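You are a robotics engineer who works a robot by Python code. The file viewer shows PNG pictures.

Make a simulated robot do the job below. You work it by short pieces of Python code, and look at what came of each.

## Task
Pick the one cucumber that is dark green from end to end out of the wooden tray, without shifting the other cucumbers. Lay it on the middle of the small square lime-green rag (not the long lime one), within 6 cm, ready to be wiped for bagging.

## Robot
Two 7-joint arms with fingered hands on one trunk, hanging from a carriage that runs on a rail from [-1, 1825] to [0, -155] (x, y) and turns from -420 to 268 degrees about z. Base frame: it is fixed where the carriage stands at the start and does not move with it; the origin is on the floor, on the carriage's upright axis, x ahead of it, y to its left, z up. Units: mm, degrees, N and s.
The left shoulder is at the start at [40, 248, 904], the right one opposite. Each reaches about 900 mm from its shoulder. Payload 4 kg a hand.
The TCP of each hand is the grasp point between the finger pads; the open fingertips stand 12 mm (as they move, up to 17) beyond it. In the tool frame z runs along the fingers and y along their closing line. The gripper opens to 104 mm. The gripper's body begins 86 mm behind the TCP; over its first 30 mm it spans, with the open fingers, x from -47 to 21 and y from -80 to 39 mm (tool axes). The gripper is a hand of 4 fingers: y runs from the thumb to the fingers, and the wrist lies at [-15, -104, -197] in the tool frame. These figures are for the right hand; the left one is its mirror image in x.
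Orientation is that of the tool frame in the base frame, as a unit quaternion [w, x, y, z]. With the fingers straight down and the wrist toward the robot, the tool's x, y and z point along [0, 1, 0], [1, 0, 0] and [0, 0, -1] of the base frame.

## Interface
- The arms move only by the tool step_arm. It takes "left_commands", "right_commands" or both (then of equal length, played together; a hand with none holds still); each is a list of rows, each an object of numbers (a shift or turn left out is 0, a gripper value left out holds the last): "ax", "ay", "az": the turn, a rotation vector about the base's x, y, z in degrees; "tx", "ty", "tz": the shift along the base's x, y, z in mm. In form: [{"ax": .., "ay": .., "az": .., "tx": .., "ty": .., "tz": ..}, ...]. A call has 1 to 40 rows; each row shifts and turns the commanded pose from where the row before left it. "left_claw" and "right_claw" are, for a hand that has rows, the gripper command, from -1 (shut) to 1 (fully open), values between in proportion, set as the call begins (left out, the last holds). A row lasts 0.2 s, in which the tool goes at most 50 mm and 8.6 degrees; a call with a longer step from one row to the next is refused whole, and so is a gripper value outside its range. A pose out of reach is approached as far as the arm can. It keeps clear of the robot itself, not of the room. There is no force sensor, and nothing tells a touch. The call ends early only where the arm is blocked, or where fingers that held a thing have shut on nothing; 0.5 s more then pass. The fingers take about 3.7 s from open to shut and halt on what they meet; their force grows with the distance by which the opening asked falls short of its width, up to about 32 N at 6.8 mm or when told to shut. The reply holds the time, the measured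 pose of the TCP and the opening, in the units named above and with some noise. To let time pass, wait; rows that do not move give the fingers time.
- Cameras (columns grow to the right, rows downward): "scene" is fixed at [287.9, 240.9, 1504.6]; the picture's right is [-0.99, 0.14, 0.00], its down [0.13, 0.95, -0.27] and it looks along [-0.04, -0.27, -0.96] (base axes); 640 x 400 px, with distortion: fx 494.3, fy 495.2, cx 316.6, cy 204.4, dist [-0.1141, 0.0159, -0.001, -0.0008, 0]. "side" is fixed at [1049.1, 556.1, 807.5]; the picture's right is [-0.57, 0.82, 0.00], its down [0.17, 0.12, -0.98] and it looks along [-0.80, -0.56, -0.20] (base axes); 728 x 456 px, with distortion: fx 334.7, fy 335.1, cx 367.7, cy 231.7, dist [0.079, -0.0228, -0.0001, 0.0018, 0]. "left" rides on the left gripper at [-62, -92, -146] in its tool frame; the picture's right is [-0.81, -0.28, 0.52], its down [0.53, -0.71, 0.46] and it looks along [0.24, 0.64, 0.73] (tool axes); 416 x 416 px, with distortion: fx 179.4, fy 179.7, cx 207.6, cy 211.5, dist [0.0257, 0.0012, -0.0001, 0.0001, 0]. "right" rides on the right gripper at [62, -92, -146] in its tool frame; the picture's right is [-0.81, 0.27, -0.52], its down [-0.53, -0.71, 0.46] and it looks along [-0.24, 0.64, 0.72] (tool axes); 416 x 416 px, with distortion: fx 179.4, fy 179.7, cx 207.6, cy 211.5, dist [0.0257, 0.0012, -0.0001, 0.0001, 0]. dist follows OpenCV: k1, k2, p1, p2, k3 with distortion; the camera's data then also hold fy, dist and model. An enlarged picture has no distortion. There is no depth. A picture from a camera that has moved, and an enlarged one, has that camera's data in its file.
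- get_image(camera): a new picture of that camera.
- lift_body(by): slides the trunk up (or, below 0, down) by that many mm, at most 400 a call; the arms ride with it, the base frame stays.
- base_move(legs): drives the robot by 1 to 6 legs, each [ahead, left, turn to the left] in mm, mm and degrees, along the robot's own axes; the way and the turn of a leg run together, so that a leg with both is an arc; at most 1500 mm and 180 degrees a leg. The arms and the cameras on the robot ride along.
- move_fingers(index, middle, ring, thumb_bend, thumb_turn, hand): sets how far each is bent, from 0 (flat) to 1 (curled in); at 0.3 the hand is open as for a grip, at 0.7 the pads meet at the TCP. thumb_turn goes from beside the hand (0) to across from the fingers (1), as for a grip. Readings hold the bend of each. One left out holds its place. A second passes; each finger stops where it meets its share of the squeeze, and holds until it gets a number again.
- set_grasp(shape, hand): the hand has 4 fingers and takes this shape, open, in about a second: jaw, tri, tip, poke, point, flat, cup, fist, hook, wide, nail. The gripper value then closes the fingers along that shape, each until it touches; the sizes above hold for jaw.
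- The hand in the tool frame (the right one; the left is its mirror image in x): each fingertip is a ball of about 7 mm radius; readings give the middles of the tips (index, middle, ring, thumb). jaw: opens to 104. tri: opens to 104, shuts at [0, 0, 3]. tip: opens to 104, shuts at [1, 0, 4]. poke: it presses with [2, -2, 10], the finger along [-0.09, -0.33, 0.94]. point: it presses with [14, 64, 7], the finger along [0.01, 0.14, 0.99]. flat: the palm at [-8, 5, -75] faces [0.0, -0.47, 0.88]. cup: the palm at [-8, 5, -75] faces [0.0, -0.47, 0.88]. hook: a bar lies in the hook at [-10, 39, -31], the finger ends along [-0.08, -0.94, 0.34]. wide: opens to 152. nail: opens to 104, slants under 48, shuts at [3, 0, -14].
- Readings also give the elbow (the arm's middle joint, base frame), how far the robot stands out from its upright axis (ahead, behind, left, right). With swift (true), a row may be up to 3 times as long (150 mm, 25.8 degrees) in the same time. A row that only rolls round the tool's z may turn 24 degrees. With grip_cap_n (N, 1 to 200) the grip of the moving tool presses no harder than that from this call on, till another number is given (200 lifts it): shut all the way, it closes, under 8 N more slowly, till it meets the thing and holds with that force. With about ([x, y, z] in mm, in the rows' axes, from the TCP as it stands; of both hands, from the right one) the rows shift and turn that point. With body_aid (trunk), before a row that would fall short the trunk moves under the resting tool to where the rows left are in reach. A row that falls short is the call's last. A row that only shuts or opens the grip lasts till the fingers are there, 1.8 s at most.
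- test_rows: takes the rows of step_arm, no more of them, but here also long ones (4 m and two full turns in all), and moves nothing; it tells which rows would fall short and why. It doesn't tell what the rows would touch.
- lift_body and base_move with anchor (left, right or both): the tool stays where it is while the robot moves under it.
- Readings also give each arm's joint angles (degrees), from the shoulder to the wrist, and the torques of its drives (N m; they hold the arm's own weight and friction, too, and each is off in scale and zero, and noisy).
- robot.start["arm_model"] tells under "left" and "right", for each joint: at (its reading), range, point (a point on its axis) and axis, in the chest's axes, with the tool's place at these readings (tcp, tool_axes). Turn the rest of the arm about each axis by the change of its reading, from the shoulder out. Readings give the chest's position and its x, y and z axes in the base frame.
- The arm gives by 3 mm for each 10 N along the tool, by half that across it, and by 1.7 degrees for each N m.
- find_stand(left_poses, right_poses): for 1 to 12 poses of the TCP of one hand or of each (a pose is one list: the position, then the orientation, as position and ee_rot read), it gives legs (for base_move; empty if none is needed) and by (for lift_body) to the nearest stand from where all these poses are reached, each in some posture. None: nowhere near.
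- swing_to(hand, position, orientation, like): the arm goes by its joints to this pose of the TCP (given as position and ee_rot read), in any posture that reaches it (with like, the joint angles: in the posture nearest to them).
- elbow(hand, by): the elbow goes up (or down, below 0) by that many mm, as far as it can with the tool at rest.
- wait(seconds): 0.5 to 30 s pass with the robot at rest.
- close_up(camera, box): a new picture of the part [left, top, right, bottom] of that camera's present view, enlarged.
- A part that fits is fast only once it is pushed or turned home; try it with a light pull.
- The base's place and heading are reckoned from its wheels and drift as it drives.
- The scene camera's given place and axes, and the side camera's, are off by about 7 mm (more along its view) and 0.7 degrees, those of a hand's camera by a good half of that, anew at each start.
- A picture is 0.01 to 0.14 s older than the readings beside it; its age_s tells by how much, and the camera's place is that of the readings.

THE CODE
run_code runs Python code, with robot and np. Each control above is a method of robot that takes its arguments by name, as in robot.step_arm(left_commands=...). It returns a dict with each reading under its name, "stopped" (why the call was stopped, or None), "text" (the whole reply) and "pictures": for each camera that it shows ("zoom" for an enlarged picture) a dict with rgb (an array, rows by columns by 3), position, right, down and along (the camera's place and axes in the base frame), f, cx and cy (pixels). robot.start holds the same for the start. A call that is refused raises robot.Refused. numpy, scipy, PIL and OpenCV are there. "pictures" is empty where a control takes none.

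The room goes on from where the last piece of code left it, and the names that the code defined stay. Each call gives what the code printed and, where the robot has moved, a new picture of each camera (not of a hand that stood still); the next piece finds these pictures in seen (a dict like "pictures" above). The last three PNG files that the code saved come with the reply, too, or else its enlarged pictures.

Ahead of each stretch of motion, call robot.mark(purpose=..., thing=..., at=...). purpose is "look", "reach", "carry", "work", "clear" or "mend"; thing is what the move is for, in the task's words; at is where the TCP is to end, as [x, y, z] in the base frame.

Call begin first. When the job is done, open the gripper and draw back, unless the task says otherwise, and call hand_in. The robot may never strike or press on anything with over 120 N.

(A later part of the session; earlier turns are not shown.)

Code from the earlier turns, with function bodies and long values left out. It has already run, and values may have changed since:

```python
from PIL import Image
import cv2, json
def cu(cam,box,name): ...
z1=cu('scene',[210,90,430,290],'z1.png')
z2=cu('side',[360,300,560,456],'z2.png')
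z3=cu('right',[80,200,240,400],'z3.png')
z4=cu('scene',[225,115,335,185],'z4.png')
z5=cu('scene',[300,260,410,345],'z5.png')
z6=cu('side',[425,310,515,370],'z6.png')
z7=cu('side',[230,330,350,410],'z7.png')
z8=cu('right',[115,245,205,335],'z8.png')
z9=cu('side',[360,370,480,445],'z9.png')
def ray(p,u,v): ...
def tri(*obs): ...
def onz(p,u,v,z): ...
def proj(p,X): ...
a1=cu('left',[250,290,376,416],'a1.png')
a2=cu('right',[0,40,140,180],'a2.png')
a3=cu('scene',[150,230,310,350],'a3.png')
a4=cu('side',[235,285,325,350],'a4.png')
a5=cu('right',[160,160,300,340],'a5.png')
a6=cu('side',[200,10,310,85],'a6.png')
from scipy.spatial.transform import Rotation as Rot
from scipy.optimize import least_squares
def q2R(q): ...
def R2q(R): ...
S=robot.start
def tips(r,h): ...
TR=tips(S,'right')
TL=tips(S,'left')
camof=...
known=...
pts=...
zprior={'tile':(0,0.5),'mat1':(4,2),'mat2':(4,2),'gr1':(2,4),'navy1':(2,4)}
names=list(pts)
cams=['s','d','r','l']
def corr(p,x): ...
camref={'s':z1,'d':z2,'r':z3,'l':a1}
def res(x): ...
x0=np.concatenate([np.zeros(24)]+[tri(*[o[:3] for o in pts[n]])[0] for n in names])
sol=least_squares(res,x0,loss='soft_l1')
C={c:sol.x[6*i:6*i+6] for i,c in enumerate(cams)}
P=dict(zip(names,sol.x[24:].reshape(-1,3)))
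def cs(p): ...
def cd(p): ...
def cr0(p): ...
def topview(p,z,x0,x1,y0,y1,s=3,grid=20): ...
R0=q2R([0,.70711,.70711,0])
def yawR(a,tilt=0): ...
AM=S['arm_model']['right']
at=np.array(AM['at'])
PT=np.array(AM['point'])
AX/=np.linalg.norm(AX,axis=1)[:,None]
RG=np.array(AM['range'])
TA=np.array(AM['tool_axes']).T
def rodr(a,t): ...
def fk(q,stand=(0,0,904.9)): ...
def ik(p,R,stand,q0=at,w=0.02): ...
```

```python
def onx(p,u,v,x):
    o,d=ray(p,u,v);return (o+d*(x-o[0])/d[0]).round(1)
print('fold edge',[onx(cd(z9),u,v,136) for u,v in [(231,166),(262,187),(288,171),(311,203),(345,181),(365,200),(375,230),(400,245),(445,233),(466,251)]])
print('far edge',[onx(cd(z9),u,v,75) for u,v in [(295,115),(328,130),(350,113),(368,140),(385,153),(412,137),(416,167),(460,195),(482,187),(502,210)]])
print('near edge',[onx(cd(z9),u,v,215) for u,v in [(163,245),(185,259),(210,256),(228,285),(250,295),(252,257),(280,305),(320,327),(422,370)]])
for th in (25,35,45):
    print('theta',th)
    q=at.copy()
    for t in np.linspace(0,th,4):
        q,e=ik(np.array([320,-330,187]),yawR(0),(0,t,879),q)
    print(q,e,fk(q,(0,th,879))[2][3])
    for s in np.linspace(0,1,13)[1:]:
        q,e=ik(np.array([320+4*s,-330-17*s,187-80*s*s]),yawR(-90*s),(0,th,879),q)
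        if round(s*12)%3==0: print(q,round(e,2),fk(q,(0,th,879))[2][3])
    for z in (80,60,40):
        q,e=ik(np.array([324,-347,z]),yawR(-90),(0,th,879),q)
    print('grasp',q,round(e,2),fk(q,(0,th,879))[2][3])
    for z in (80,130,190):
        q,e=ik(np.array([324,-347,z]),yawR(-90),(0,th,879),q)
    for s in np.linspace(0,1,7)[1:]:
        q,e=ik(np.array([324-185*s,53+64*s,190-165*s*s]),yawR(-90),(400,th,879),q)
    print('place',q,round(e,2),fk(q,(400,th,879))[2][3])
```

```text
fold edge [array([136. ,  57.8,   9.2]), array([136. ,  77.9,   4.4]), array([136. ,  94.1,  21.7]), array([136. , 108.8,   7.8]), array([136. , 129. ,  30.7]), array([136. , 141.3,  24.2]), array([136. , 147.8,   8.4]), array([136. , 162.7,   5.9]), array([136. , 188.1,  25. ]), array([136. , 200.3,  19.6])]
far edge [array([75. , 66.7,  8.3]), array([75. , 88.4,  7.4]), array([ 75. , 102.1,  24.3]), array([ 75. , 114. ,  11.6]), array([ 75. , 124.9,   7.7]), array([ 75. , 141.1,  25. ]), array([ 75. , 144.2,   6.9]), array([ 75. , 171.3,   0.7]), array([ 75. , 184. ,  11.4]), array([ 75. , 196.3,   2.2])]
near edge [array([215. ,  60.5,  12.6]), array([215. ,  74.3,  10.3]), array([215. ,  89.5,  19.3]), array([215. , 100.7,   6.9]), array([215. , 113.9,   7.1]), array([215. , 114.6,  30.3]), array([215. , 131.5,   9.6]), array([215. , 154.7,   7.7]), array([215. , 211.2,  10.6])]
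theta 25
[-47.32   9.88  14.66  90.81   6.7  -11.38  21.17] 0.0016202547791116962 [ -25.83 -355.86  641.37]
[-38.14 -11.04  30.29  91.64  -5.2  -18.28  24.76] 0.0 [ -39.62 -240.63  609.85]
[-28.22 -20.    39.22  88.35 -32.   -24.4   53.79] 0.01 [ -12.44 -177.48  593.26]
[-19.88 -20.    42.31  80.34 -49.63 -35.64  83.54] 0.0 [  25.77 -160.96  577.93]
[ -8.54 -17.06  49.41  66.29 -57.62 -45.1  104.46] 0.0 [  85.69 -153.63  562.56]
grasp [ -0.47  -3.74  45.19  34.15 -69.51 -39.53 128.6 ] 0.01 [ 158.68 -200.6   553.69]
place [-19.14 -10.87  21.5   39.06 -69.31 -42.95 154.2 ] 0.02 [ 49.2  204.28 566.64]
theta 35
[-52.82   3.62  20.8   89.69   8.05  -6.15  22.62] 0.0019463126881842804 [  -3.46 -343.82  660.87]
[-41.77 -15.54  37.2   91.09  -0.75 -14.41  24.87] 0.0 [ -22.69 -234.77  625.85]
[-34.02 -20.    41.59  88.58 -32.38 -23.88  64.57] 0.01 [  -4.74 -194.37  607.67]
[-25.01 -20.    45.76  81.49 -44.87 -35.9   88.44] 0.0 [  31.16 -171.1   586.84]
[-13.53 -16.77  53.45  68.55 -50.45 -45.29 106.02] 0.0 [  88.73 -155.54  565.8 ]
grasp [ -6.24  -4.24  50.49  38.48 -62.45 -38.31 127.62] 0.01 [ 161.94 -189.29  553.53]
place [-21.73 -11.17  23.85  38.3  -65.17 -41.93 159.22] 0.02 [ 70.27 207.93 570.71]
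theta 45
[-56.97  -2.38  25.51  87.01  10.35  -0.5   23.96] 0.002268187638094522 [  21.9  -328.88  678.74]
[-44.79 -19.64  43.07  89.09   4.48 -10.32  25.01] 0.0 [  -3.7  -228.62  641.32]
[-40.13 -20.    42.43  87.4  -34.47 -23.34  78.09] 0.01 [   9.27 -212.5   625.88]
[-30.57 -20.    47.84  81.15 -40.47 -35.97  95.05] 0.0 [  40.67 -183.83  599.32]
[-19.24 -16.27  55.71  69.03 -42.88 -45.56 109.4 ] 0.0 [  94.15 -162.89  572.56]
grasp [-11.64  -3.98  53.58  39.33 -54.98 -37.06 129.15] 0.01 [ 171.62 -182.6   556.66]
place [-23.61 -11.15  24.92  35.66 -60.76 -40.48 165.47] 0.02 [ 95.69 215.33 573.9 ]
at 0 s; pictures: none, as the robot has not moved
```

```python
def show(r):
    for k in ('stopped','clock','right_position','right_ee_rot','right_opening','right_fingertips','right_bend','right_joint angles','right_joint torques','right_elbow','robot x, y, heading','chest position','trunk travel left (down, up)'):
        print(k,r.get(k))
robot.mark(purpose='reach',thing='dark green cucumber',at=[323,-347,44])
r=robot.lift_body(by=-25);show(r)
r=robot.base_move(legs=[[0,0,30]],anchor='right');show(r);print(r['text'][:300])
```

```text
stopped None
clock 1.1
right_position [318.4, -331.4, 187.8]
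right_ee_rot [0.0, 0.707, 0.707, -0.001]
right_opening 103.4
right_fingertips [[5.5, 58.4, 2.3], [-11.1, 58.9, 3.7], [-27.6, 59.1, -0.2], [0.3, -59.1, 2.5]]
right_bend [0.3, 0.3, 0.3, 0.3, 0.97]
right_joint angles [-26.7, 22.1, -7.0, 87.2, 8.8, -21.7, 14.8]
right_joint torques [1.79, 4.2, 2.24, 5.78, 0.01, 0.69, 0.03]
right_elbow [-68.7, -365.1, 597.0]
robot x, y, heading [0.2, 0.5, -0.3]
chest position [-0.1, 0.6, 879.1]
trunk travel left (down, up) [-1.0, 762.0]
stopped None
clock 5.8
right_position [320.5, -330.3, 187.2]
right_ee_rot [-0.001, 0.706, 0.708, 0.002]
right_opening 103.4
right_fingertips [[5.5, 58.4, 2.3], [-11.1, 58.9, 3.7], [-27.6, 59.1, -0.2], [0.3, -59.1, 2.5]]
right_bend [0.3, 0.3, 0.3, 0.3, 0.97]
right_joint angles [-50.6, 7.1, 17.6, 90.6, 6.6, -8.5, 23.0]
right_joint torques [-7.51, 2.49, 2.58, 4.11, -0.01, 0.67, 0.07]
right_elbow [-14.7, -352.6, 653.2]
robot x, y, heading [3.4, 1.3, 30.3]
chest position [-0.3, 0.6, 879.0]
trunk travel left (down, up) [-1.0, 762.0]
clock: 5.8
left_position: [519.5, 306.5, 956.1]
left_ee_rot: [0.001, 0.499, 0.867, -0.001]
left_opening: 103.5
left_shape: jaw
left_bend: [0.3, 0.3, 0.3, 0.3, 0.97]
left_fingertips: [[-6.5, 58.6, 2.4], [11.2, 59.1, 4.7], [27.8, 60.1, -0.5], [0.4, -59.0, 1.3]]
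left_joint angles: [107.9, 12.6, -70.4,
at 6 s; pictures: scene, right, left, side
```

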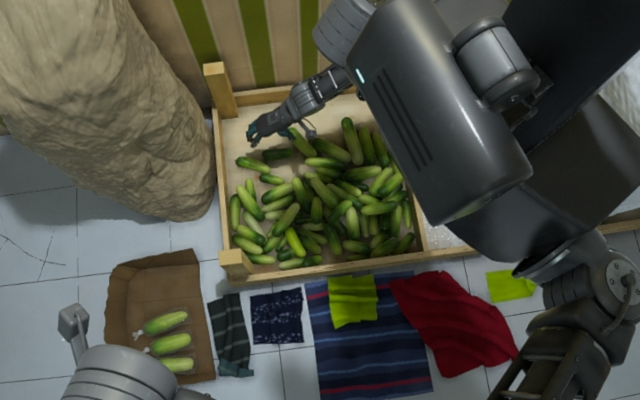

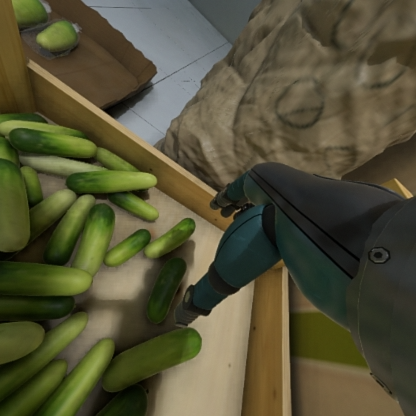

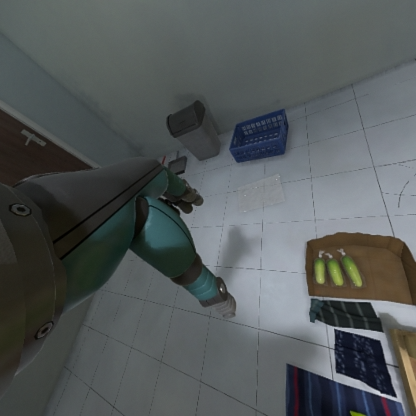

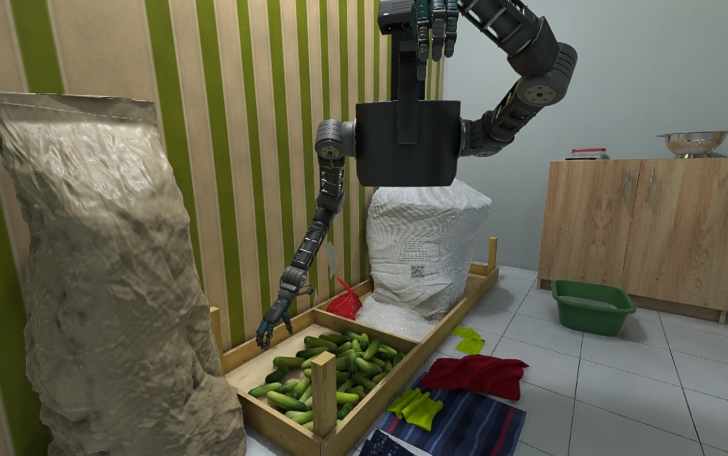

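```python
b1=cu('scene',[222,175,340,275],'b1.png')
b2=cu('scene',[310,170,420,265],'b2.png')
b3=cu('right',[110,220,230,390],'b3.png')
def path_rows(p0,Ra,p1,Rb,n,ease=True,fz=None):
    s=np.linspace(0,1,n+1)
    if ease: s=0.5*s+0.5*(3*s**2-2*s**3)
    rv=np.degrees(Rot.from_matrix(Rb@Ra.T).as_rotvec());d=np.array(p1,float)-np.array(p0,float)
    sz=s if fz is None else fz(s)
    return [dict(tx=float(d[0]*a),ty=float(d[1]*a),tz=float(d[2]*b),ax=float(rv[0]*a),ay=float(rv[1]*a),az=float(rv[2]*a)) for a,b in zip(np.diff(s),np.diff(sz))]
rows=path_rows(r['right_position'],q2R(r['right_ee_rot']),[323,-347,100],yawR(-90),14)
print(robot.test_rows(right_commands=rows+[{'tz':-15}]*4)['text'])
```

```text
b1.png (397, 640, 3) {'position': array([ 287.9,  240.9, 1504.6]), 'right': array([-0.99,  0.14,  0.  ]), 'down': array([ 0.13,  0.95, -0.27]), 'along': array([-0.04, -0.27, -0.96]), 'f': 1952.6, 'cx': 461.7, 'cy': 116.3, 'age_s': 0.052}
b2.png (397, 640, 3) {'position': array([ 287.9,  240.9, 1504.6]), 'right': array([-0.99,  0.14,  0.  ]), 'down': array([ 0.13,  0.95, -0.27]), 'along': array([-0.04, -0.27, -0.96]), 'f': 2053.9, 'cx': 117.3, 'cy': 143.3, 'age_s': 0.052}
b3.png (416, 416, 3) {'position': array([ 226.8, -269.6,  334.4]), 'right': array([ 0.28, -0.81,  0.52]), 'down': array([-0.71, -0.54, -0.46]), 'along': array([ 0.65, -0.24, -0.72]), 'f': 451.2, 'cx': 301.5, 'cy': -21.2, 'age_s': 0.015}
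every row is in reach
right fingertips at the last pose, as now bent (base frame): [[328.0, -405.0, 38.0], [311.0, -406.0, 37.0], [294.0, -406.0, 41.0], [322.0, -288.0, 39.0]]
at 6 s; pictures: scene, side, b1.png, b2.png, b3.png
```

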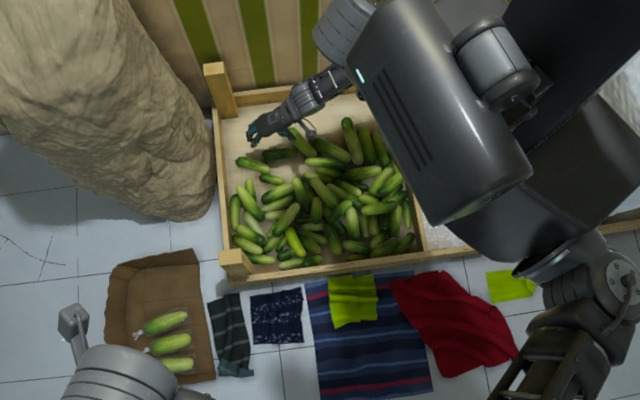

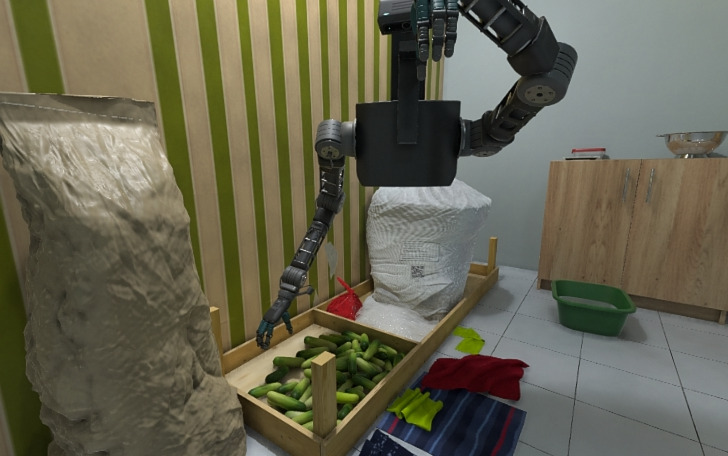

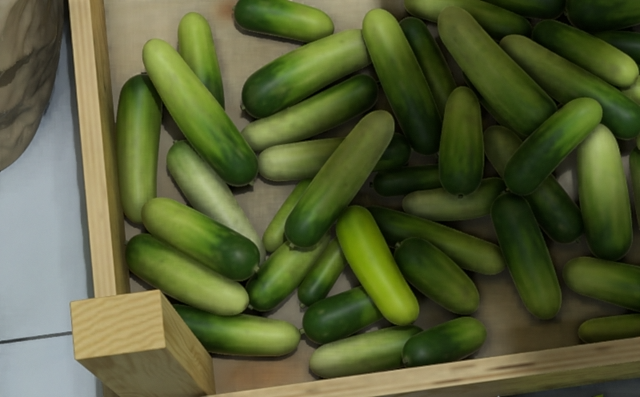

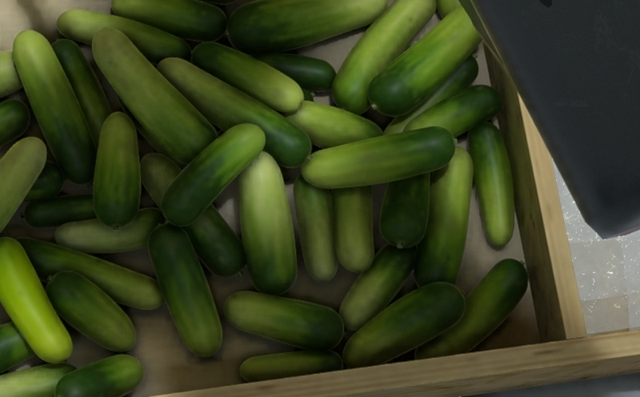

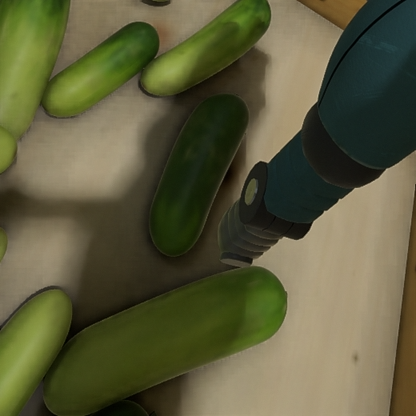

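```python
c1=cu('scene',[280,240,340,280],'c1.png')
c2=cu('scene',[250,135,310,175],'c2.png')
im=np.asarray(a3['rgb']).astype(np.uint8)[50:150,460:640]
Image.fromarray(cv2.resize(im,None,fx=4,fy=4,interpolation=cv2.INTER_CUBIC)).save('c3.png')
```

```text
c1.png (397, 640, 3) {'position': array([ 287.9,  240.9, 1504.6]), 'right': array([-0.99,  0.14,  0.  ]), 'down': array([ 0.13,  0.95, -0.27]), 'along': array([-0.04, -0.27, -0.96]), 'f': 4881.4, 'cx': 385.4, 'cy': -351.5, 'age_s': 0.052}
c2.png (397, 640, 3) {'position': array([ 287.9,  240.9, 1504.6]), 'right': array([-0.99,  0.14,  0.  ]), 'down': array([ 0.13,  0.95, -0.27]), 'along': array([-0.04, -0.27, -0.96]), 'f': 4881.4, 'cx': 682.6, 'cy': 686.9, 'age_s': 0.052}
at 6 s; pictures: c1.png, c2.png, c3.png
```

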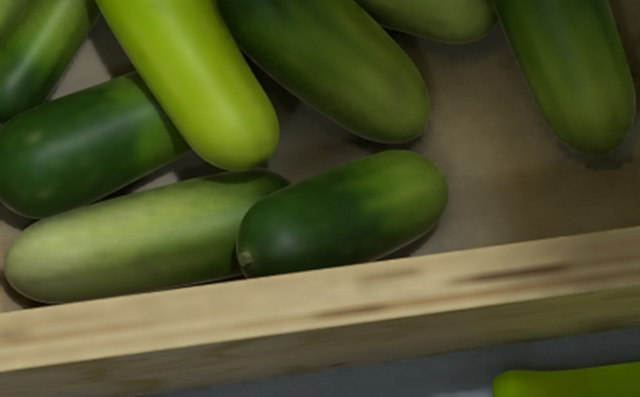

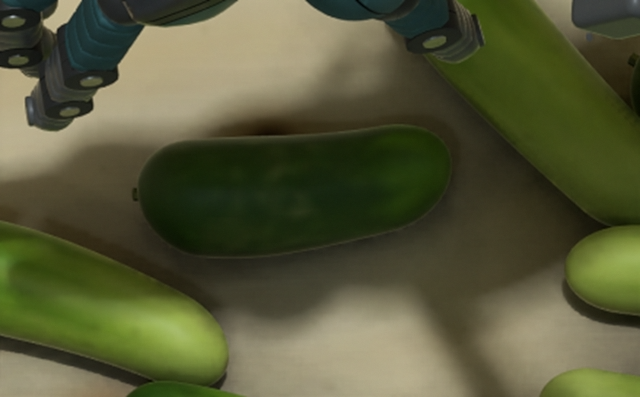

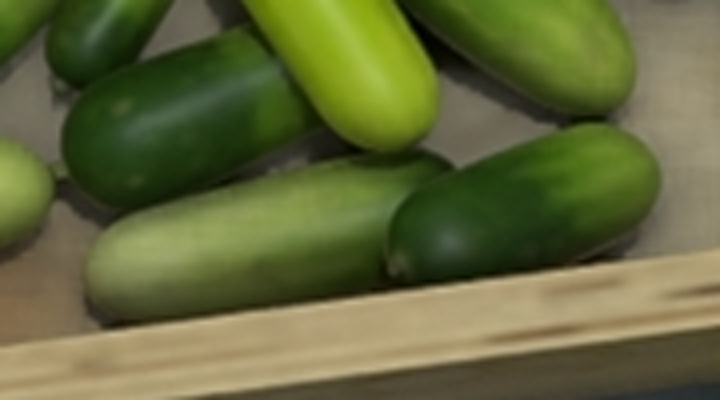

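```python
robot.mark(purpose='reach',thing='dark green cucumber',at=[323,-347,44])
r=robot.step_arm(right_commands=rows,right_claw=0.2);show(r);print(tips(r,'right'))
# hand-camera correction, held in the tool frame
Rs=q2R(S['right_ee_rot']);ct=Rs.T@C['r'][:3];cw=Rs.T@C['r'][3:]
def cr(p,r):
    R=q2R(r['right_ee_rot']);return corr(p,np.concatenate([R@ct,R@cw]))
d1=cu('right',[120,150,300,330],'d1.png')
d2=cu('side',[230,330,350,410],'d2.png')
Image.fromarray(topview(cr(d1,r),39,190,460,-450,-250)).save('t2.png')
```

```text
stopped None
clock 10.3
right_position [321.6, -345.7, 102.6]
right_ee_rot [0.0, 1.0, -0.001, -0.001]
right_opening 63.4
right_fingertips [[5.7, 39.2, 4.0], [-10.8, 38.3, 2.8], [-27.7, 39.4, 0.0], [-1.5, -39.0, 3.1]]
right_bend [0.46, 0.46, 0.46, 0.45, 1.0]
right_joint angles [-24.8, 12.6, 1.2, 65.9, -20.8, -63.5, 135.4]
right_joint torques [-0.99, 4.02, 1.86, 3.66, -0.47, -0.51, 0.02]
right_elbow [104.4, -309.3, 579.5]
robot x, y, heading [3.4, 1.3, 30.3]
chest position [-1.1, -0.9, 878.3]
trunk travel left (down, up) [-1.0, 762.0]
[[ 327.21 -384.91   98.59]
 [ 310.72 -383.98   99.82]
 [ 293.82 -385.04  102.66]
 [ 320.17 -306.7    99.5 ]]
d1.png (416, 416, 3) {'position': array([ 384.6, -253.8,  247. ]), 'right': array([-0.81, -0.27,  0.52]), 'down': array([-0.53,  0.72, -0.45]), 'along': array([-0.25, -0.64, -0.72]), 'f': 417.4, 'cx': 202.4, 'cy': 142.9, 'age_s': 0.016}
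d2.png (453, 728, 3) {'position': array([1049.1,  556.1,  807.5]), 'right': array([-0.57,  0.82,  0.  ]), 'down': array([ 0.17,  0.12, -0.98]), 'along': array([-0.8 , -0.56, -0.2 ]), 'f': 1942.8, 'cx': 808.1, 'cy': -560.5, 'age_s': 0.052}
at 10 s; pictures: scene, right, side, d1.png, d2.png, t2.png
```

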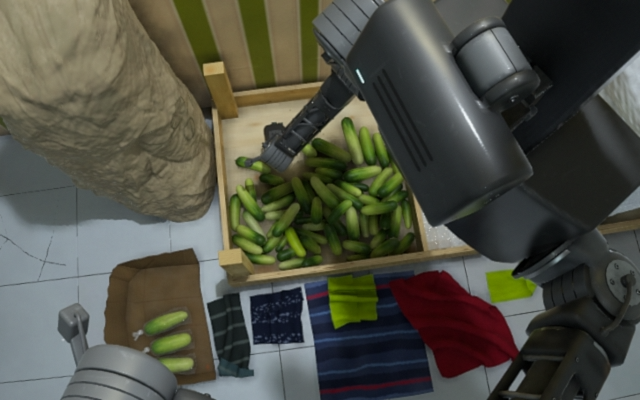

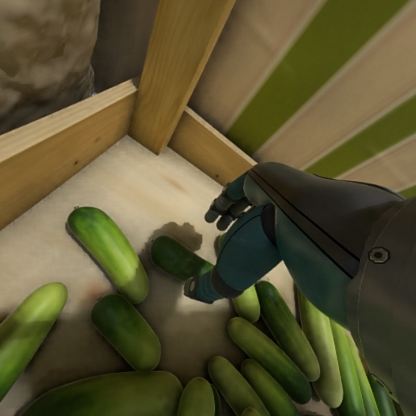

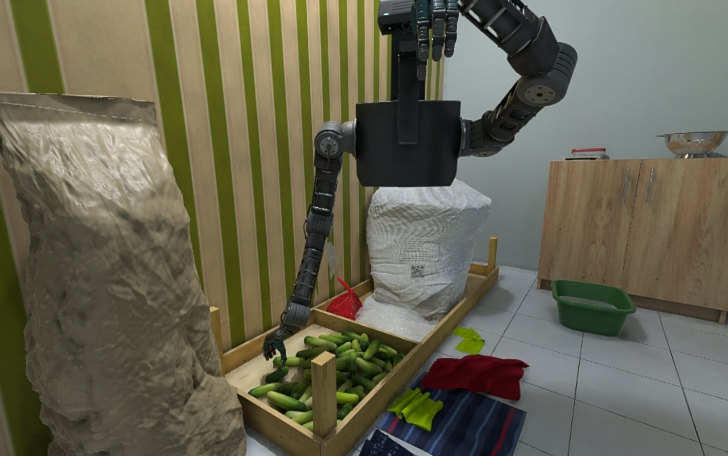

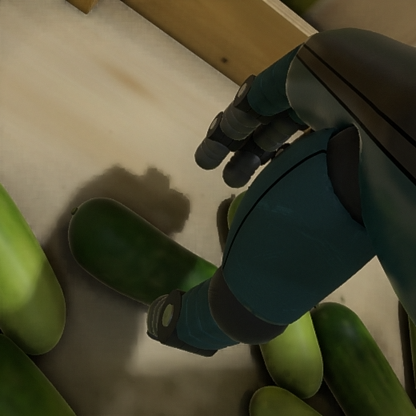

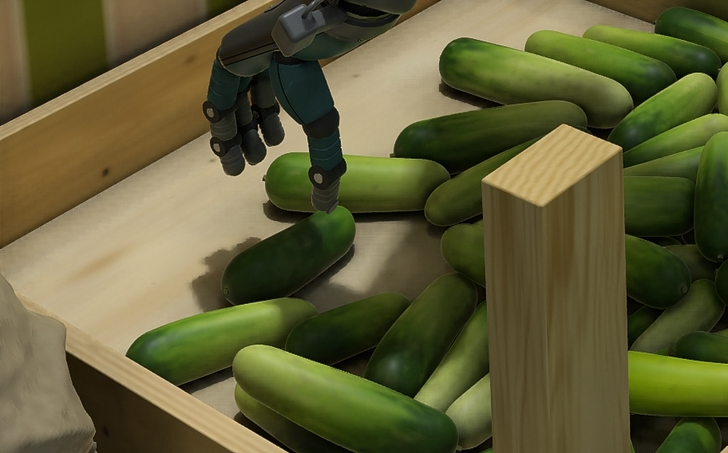

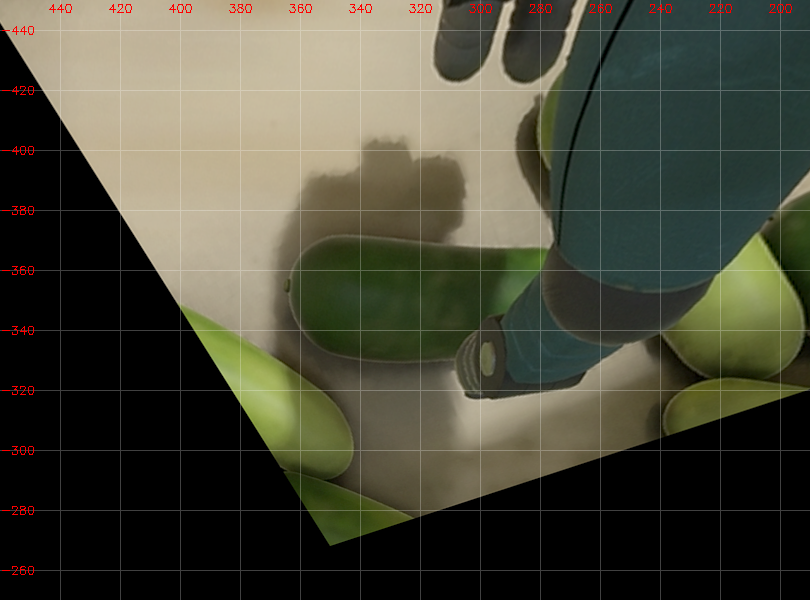

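```python
Rc=q2R(r['right_ee_rot'])
rows=path_rows(r['right_position'],Rc,[322.5,-347.8,40.5],Rc,6)
r=robot.step_arm(right_commands=rows);show(r);print(tips(r,'right'))
d1=cu('right',[140,170,280,310],'d1.png')
d2=cu('side',[245,345,325,400],'d2.png')
Image.fromarray(topview(cr(d1,r),39,190,460,-450,-250)).save('t2.png')
```

```text
stopped None
clock 12.0
right_position [323.8, -347.6, 38.9]
right_ee_rot [-0.001, 1.0, 0.0, 0.0]
right_opening 63.4
right_fingertips [[5.7, 39.2, 4.0], [-10.8, 38.3, 2.8], [-27.7, 39.4, 0.0], [-1.5, -39.0, 3.1]]
right_bend [0.46, 0.46, 0.46, 0.45, 1.0]
right_joint angles [-9.9, 11.3, -1.2, 36.3, -26.6, -49.8, 142.8]
right_joint torques [0.7, 4.91, 0.99, 2.05, -0.22, -0.6, 0.01]
right_elbow [170.2, -264.5, 557.7]
robot x, y, heading [3.4, 1.3, 30.3]
chest position [-0.6, -0.9, 878.3]
trunk travel left (down, up) [-1.0, 762.0]
[[ 329.5  -386.79   34.82]
 [ 313.   -385.89   36.02]
 [ 296.1  -387.     38.82]
 [ 322.3  -308.59   35.88]]
d1.png (416, 416, 3) {'position': array([ 386.1, -256.5,  184.9]), 'right': array([-0.81, -0.28,  0.52]), 'down': array([-0.54,  0.71, -0.45]), 'along': array([-0.25, -0.64, -0.72]), 'f': 535.6, 'cx': 200.9, 'cy': 124.0, 'age_s': 0.015}
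d2.png (453, 728, 3) {'position': array([1049.1,  556.1,  807.5]), 'right': array([-0.57,  0.82,  0.  ]), 'down': array([ 0.17,  0.12, -0.98]), 'along': array([-0.8 , -0.56, -0.2 ]), 'f': 2824.1, 'cx': 1051.3, 'cy': -939.6, 'age_s': 0.084}
at 12 s; pictures: scene, right, side, d1.png, d2.png, t2.png
```

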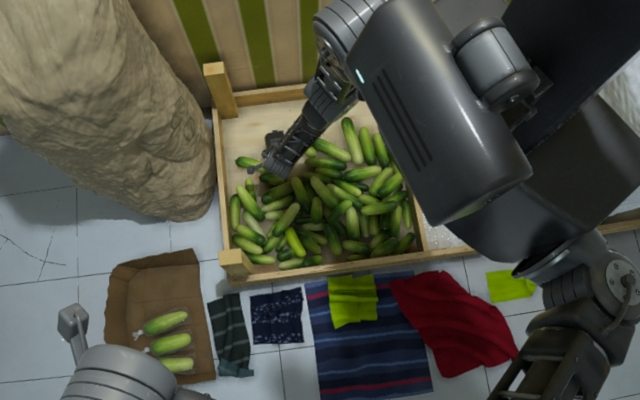

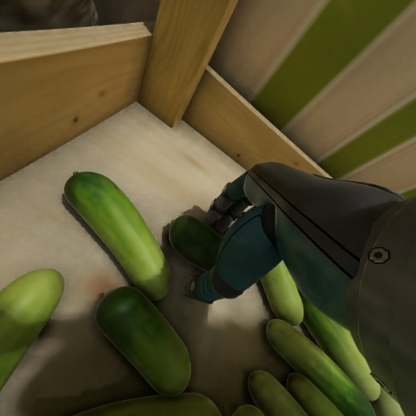

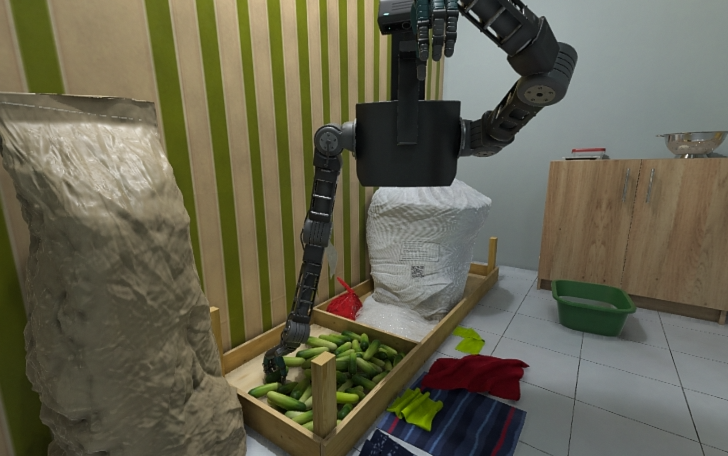

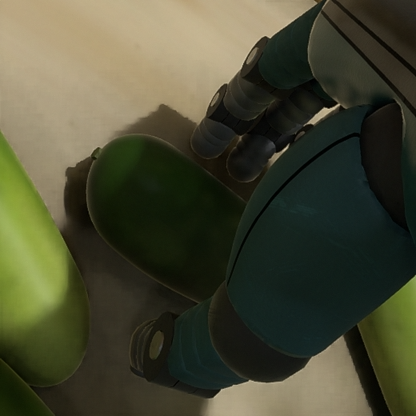

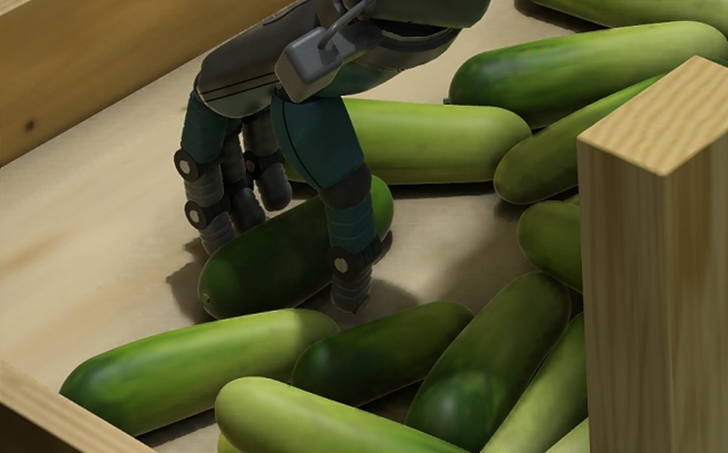

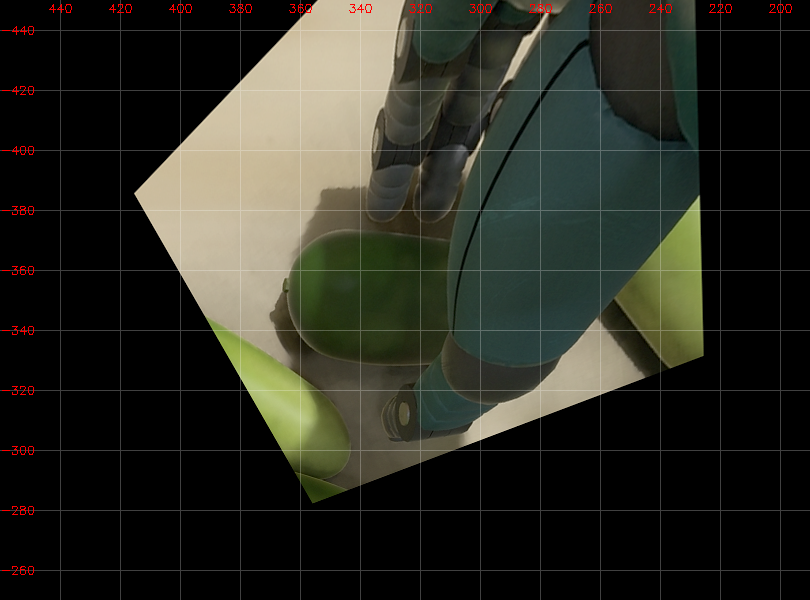

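```python
r=robot.step_arm(right_commands=[{'tz':0}],right_claw=-1,grip_cap_n=10);show(r);print(tips(r,'right'))
d1=cu('right',[140,170,280,310],'d1.png')
d2=cu('side',[245,345,325,400],'d2.png')
```

```text
stopped None
clock 14.0
right_position [324.3, -349.1, 39.2]
right_ee_rot [0.0, 1.0, 0.0, -0.001]
right_opening 32.2
right_fingertips [[6.6, 21.9, 4.2], [-11.3, 21.2, 4.1], [-28.1, 19.8, -0.2], [0.9, -24.9, 2.7]]
right_bend [0.59, 0.59, 0.61, 0.56, 1.0]
right_joint angles [-9.9, 11.3, -1.2, 36.3, -26.6, -49.8, 142.8]
right_joint torques [1.58, 4.3, 0.7, 1.72, -0.38, -0.53, 0.11]
right_elbow [170.2, -264.5, 557.7]
robot x, y, heading [3.4, 1.3, 30.3]
chest position [-0.8, -1.1, 878.3]
trunk travel left (down, up) [-1.0, 762.0]
[[ 330.89 -371.     34.99]
 [ 312.99 -370.3    35.12]
 [ 296.2  -368.9    39.46]
 [ 325.19 -324.2    36.5 ]]
d1.png (416, 416, 3) {'position': array([ 385.6, -258.1,  185.4]), 'right': array([-0.81, -0.28,  0.52]), 'down': array([-0.53,  0.71, -0.45]), 'along': array([-0.25, -0.64, -0.72]), 'f': 535.6, 'cx': 200.9, 'cy': 124.0, 'age_s': 0.031}
d2.png (453, 728, 3) {'position': array([1049.1,  556.1,  807.5]), 'right': array([-0.57,  0.82,  0.  ]), 'down': array([ 0.17,  0.12, -0.98]), 'along': array([-0.8 , -0.56, -0.2 ]), 'f': 2824.1, 'cx': 1051.3, 'cy': -939.6, 'age_s': 0.1}
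at 14 s; pictures: scene, right, side, d1.png, d2.png
```

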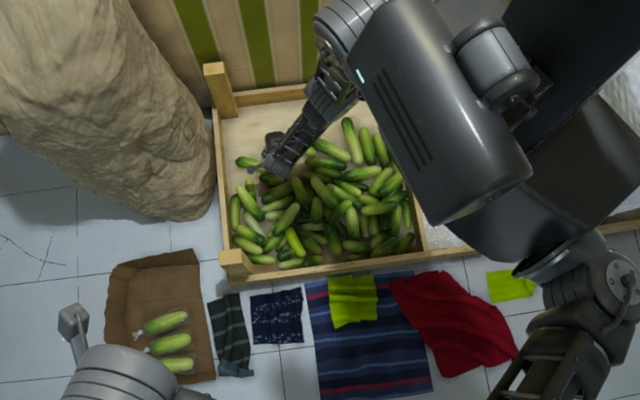

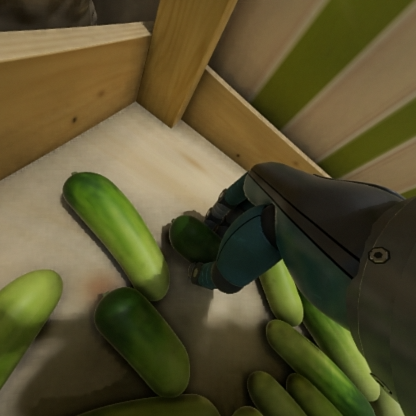

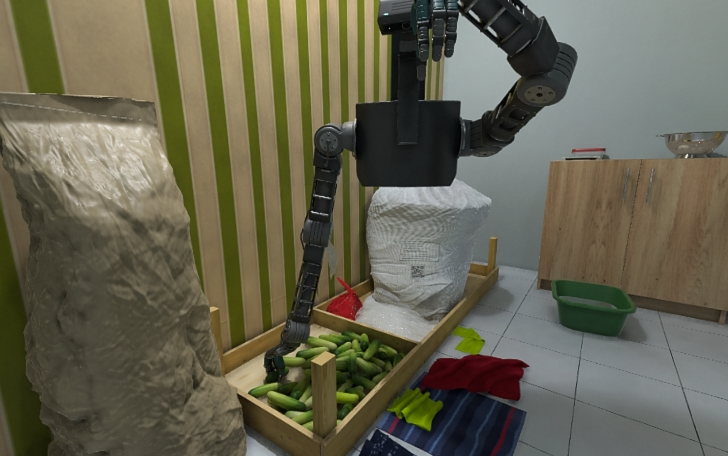

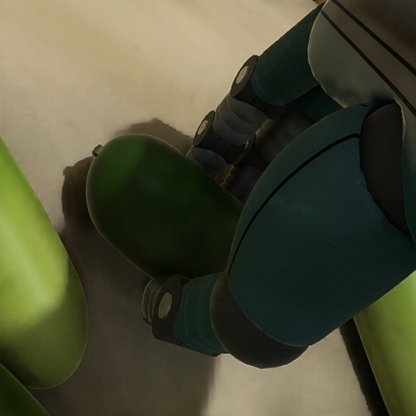

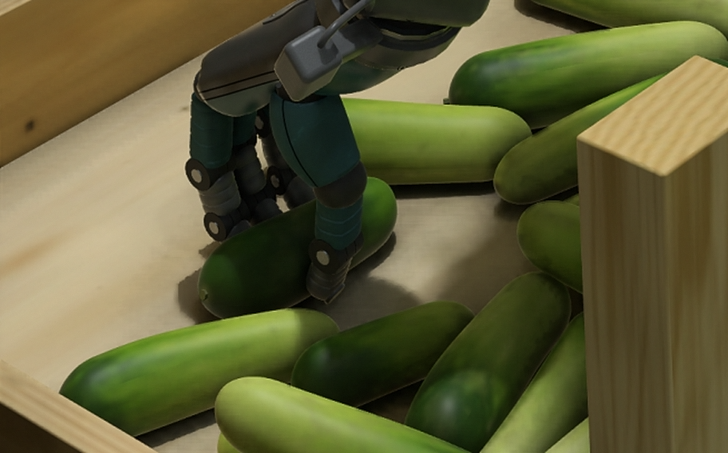

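```python
qg=np.array(r['right_joint angles']);print(fk(qg,(0,30.3,878.3))[0])
Rg=q2R(r['right_ee_rot']);g1=d1;rg=r
for th in (30,15,0,-10):
  for y in (350,400,450,500,550):
    out=[]
    for z in (35,24):
        q,e=ik(np.array([153,112,z]),yawR(-95),(y,th,878.3),qg,w=np.array([.02,.02,.1,.02,.02,.02,.02]))
        out.append((q.round(0),round(e,1)))
    print(th,y,out)
# pile height along the way
print('pile tops',tri((cs(b1),378,128),(cd(z7),462,245)), tri((cs(b2),245,140),(cd(z2),120,132)), tri((cs(b1),355,225),(cd(z2),58,291)), tri((cs(b2),435,145),(cd(z2),120,132)))
```

```text
[ 325.17 -347.62   38.71]
30 350 [(array([-21.,  -5.,  -2.,  44., -43., -56., 161.]), np.float64(0.0)), (array([-18.,  -5.,  -2.,  37., -44., -54., 164.]), np.float64(0.0))]
30 400 [(array([-24.,  -1.,  -2.,  46., -39., -53., 159.]), np.float64(0.0)), (array([-21.,  -1.,  -2.,  39., -41., -51., 162.]), np.float64(0.0))]
30 450 [(array([-26.,   3.,  -1.,  45., -36., -49., 158.]), np.float64(0.0)), (array([-23.,   3.,  -1.,  39., -38., -47., 161.]), np.float64(0.0))]
30 500 [(array([-27.,   7.,  -1.,  43., -33., -45., 158.]), np.float64(0.0)), (array([-23.,   7.,  -1.,  35., -35., -42., 161.]), np.float64(0.0))]
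30 550 [(array([-26.,  11.,  -1.,  37., -31., -39., 158.]), np.float64(0.0)), (array([-21.,  10.,  -1.,  27., -35., -35., 162.]), np.float64(0.0))]
15 350 [(array([-15.,  -7.,  -2.,  41., -53., -56., 154.]), np.float64(0.0)), (array([-11.,  -7.,  -2.,  33., -54., -54., 158.]), np.float64(0.0))]
15 400 [(array([-18.,  -2.,  -2.,  44., -48., -54., 151.]), np.float64(0.0)), (array([-15.,  -2.,  -2.,  37., -50., -51., 154.]), np.float64(0.0))]
15 450 [(array([-20.,   2.,  -2.,  45., -44., -51., 148.]), np.float64(0.0)), (array([-16.,   2.,  -2.,  38., -46., -48., 151.]), np.float64(0.0))]
15 500 [(array([-20.,   7.,  -2.,  44., -40., -47., 147.]), np.float64(0.0)), (array([-17.,   6.,  -2.,  37., -43., -44., 150.]), np.float64(0.0))]
15 550 [(array([-20.,  11.,  -1.,  40., -37., -42., 146.]), np.float64(0.0)), (array([-16.,  11.,  -2.,  32., -40., -39., 150.]), np.float64(0.0))]
0 350 [(array([ -8., -10.,  -3.,  33., -64., -54., 149.]), np.float64(0.0)), (array([ -2.,  -9.,  -3.,  21., -67., -52., 156.]), np.float64(0.0))]
0 400 [(array([-11.,  -5.,  -3.,  39., -59., -52., 144.]), np.float64(0.0)), (array([ -6.,  -5.,  -3.,  30., -61., -50., 149.]), np.float64(0.0))]
0 450 [(array([-12.,  -1.,  -2.,  41., -54., -49., 141.]), np.float64(0.0)), (array([ -8.,  -1.,  -2.,  33., -57., -47., 145.]), np.float64(0.0))]
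0 500 [(array([-12.,   4.,  -2.,  40., -49., -46., 138.]), np.float64(0.0)), (array([ -7.,   4.,  -2.,  32., -53., -44., 143.]), np.float64(0.0))]
0 550 [(array([-10.,   8.,  -2.,  37., -45., -42., 136.]), np.float64(0.0)), (array([ -5.,   8.,  -2.,  28., -50., -39., 142.]), np.float64(0.0))]
-10 350 [(array([ -2., -12.,  -3.,  24., -73., -52., 150.]), np.float64(0.0)), (array([  5., -12.,  -3.,  11., -76., -49., 158.]), np.float64(4.8))]
-10 400 [(array([ -5.,  -8.,  -3.,  32., -67., -50., 143.]), np.float64(0.0)), (array([  3.,  -8.,  -3.,  17., -72., -47., 152.]), np.float64(0.1))]
-10 450 [(array([ -5.,  -3.,  -3.,  35., -62., -47., 138.]), np.float64(0.0)), (array([  0.,  -3.,  -3.,  23., -66., -45., 145.]), np.float64(0.0))]
-10 500 [(array([ -4.,   1.,  -2.,  34., -57., -44., 135.]), np.float64(0.0)), (array([  1.,   1.,  -3.,  23., -62., -41., 142.]), np.float64(0.0))]
-10 550 [(array([ -2.,   5.,  -2.,  30., -54., -40., 133.]), np.float64(0.0)), (array([  8.,   5.,  -3.,  12., -64., -36., 146.]), np.float64(0.4))]
pile tops (array([ 297.9, -173.5,   97.7]), [28.3, 28.3]) (array([118.9, -87.8, 161.9]), [38.3, 38.3]) (array([291.4, -53.9,  63.5]), [35.7, 35.7]) (array([  -9.5, -125.3,   77.5]), [1.0, 1.0])
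at 14 s; pictures: none, as the robot has not moved
```

```python
robot.mark(purpose='carry',thing='dark green cucumber',at=[153,112,35])
W=np.array([[0,0,8],[0,0,16],[0,0,24],[-6,1,28],[-16,3,28],[-25,4,23],[-28,4,16],[-19,2,8]],float)
rows=[dict(tx=a,ty=b,tz=c) for a,b,c in W.tolist()]
r=robot.step_arm(right_commands=rows);show(r)
d1=cu('right',[140,170,280,310],'d1.png')
d2=cu('side',[230,330,350,410],'d2.png')
```

```text
stopped None
clock 16.7
right_position [229.1, -333.3, 190.0]
right_ee_rot [0.0, 1.0, 0.0, 0.0]
right_opening 31.5
right_fingertips [[5.6, 20.4, 5.2], [-11.3, 21.2, 4.1], [-27.5, 20.2, 1.0], [-0.2, -24.9, 3.2]]
right_bend [0.59, 0.6, 0.6, 0.56, 1.0]
right_joint angles [-47.4, 12.9, -1.9, 96.5, -21.2, -74.3, 139.9]
right_joint torques [-6.41, 1.85, 1.17, 4.2, -0.55, -0.47, 0.11]
right_elbow [12.0, -364.3, 642.9]
robot x, y, heading [3.4, 1.3, 30.3]
chest position [-0.7, -1.0, 878.2]
trunk travel left (down, up) [-1.0, 762.0]
d1.png (416, 416, 3) {'position': array([ 292.5, -241.9,  334.9]), 'right': array([-0.81, -0.27,  0.52]), 'down': array([-0.53,  0.71, -0.45]), 'along': array([-0.25, -0.64, -0.72]), 'f': 535.6, 'cx': 200.9, 'cy': 124.0, 'age_s': 0.046}
d2.png (453, 728, 3) {'position': array([1049.1,  556.1,  807.5]), 'right': array([-0.57,  0.82,  0.  ]), 'down': array([ 0.17,  0.12, -0.98]), 'along': array([-0.8 , -0.56, -0.2 ]), 'f': 1942.8, 'cx': 808.1, 'cy': -560.5, 'age_s': 0.049}
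at 17 s; pictures: scene, right, side, d1.png, d2.png
```

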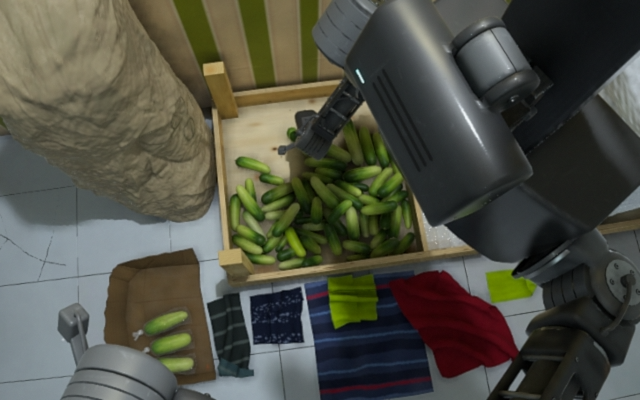

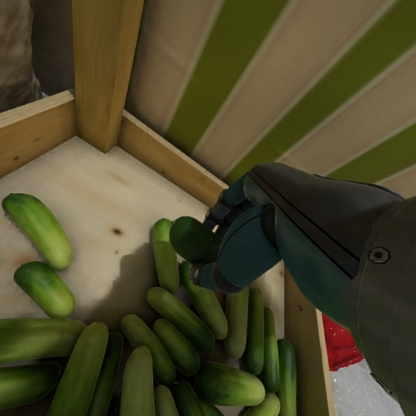

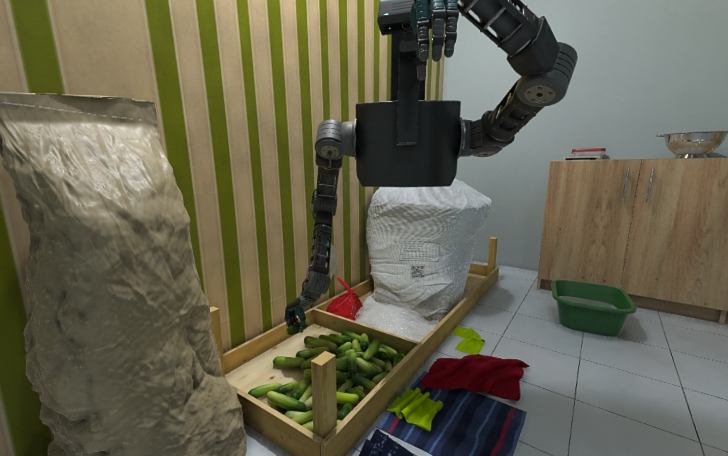

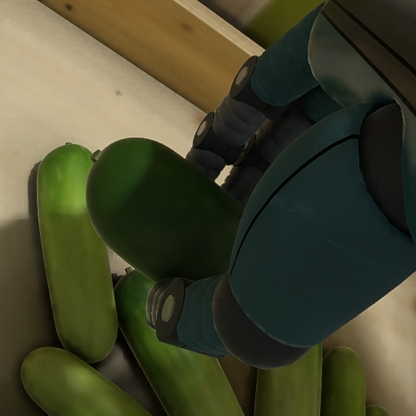

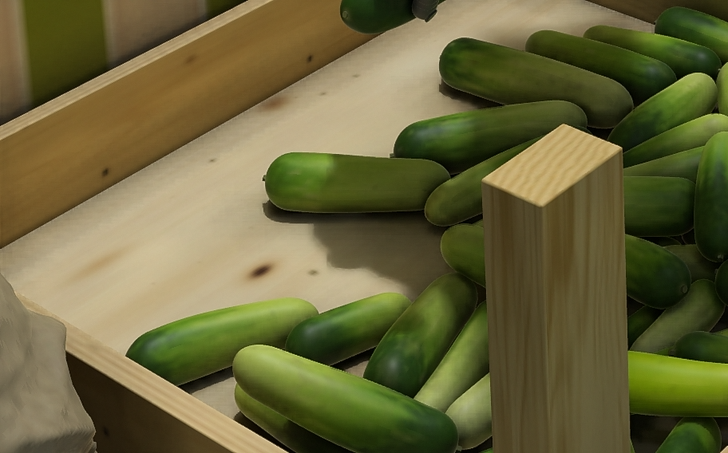

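```python
h=np.radians(r['robot x, y, heading'][2]);D=430
r=robot.base_move(legs=[[float(D*np.sin(h)),float(D*np.cos(h)),0]]);show(r)
e1=cu('right',[120,200,336,416],'e1.png')
e2=cu('side',[340,310,480,445],'e2.png')
Image.fromarray(topview(cr(e1,r),12,20,320,20,240)).save('t2.png')
```

```text
stopped None
clock 20.0
right_position [229.0, 94.0, 188.2]
right_ee_rot [0.0, 1.0, -0.001, -0.001]
right_opening 31.4
right_fingertips [[5.3, 21.3, 3.9], [-11.3, 21.2, 4.1], [-27.5, 20.2, 1.0], [-0.2, -24.9, 3.2]]
right_bend [0.59, 0.6, 0.61, 0.56, 1.0]
right_joint angles [-47.3, 12.9, -1.9, 96.3, -21.2, -74.2, 139.9]
right_joint torques [-5.86, 2.19, 1.44, 4.35, -0.44, -0.49, 0.05]
right_elbow [8.9, 67.3, 641.5]
robot x, y, heading [-3.6, 431.2, 30.1]
chest position [0.4, 428.0, 878.6]
trunk travel left (down, up) [-1.0, 762.0]
e1.png (416, 416, 3) {'position': array([290.5, 184.4, 335.2]), 'right': array([-0.81, -0.27,  0.52]), 'down': array([-0.53,  0.71, -0.46]), 'along': array([-0.25, -0.65, -0.72]), 'f': 349.0, 'cx': 169.4, 'cy': 26.8, 'age_s': 0.024}
e2.png (453, 728, 3) {'position': array([1049.1,  556.1,  807.5]), 'right': array([-0.57,  0.82,  0.  ]), 'down': array([ 0.17,  0.12, -0.98]), 'along': array([-0.8 , -0.56, -0.2 ]), 'f': 1165.0, 'cx': 219.3, 'cy': -268.7, 'age_s': 0.06}
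at 20 s; pictures: scene, right, left, side, e1.png, e2.png, t2.png
```

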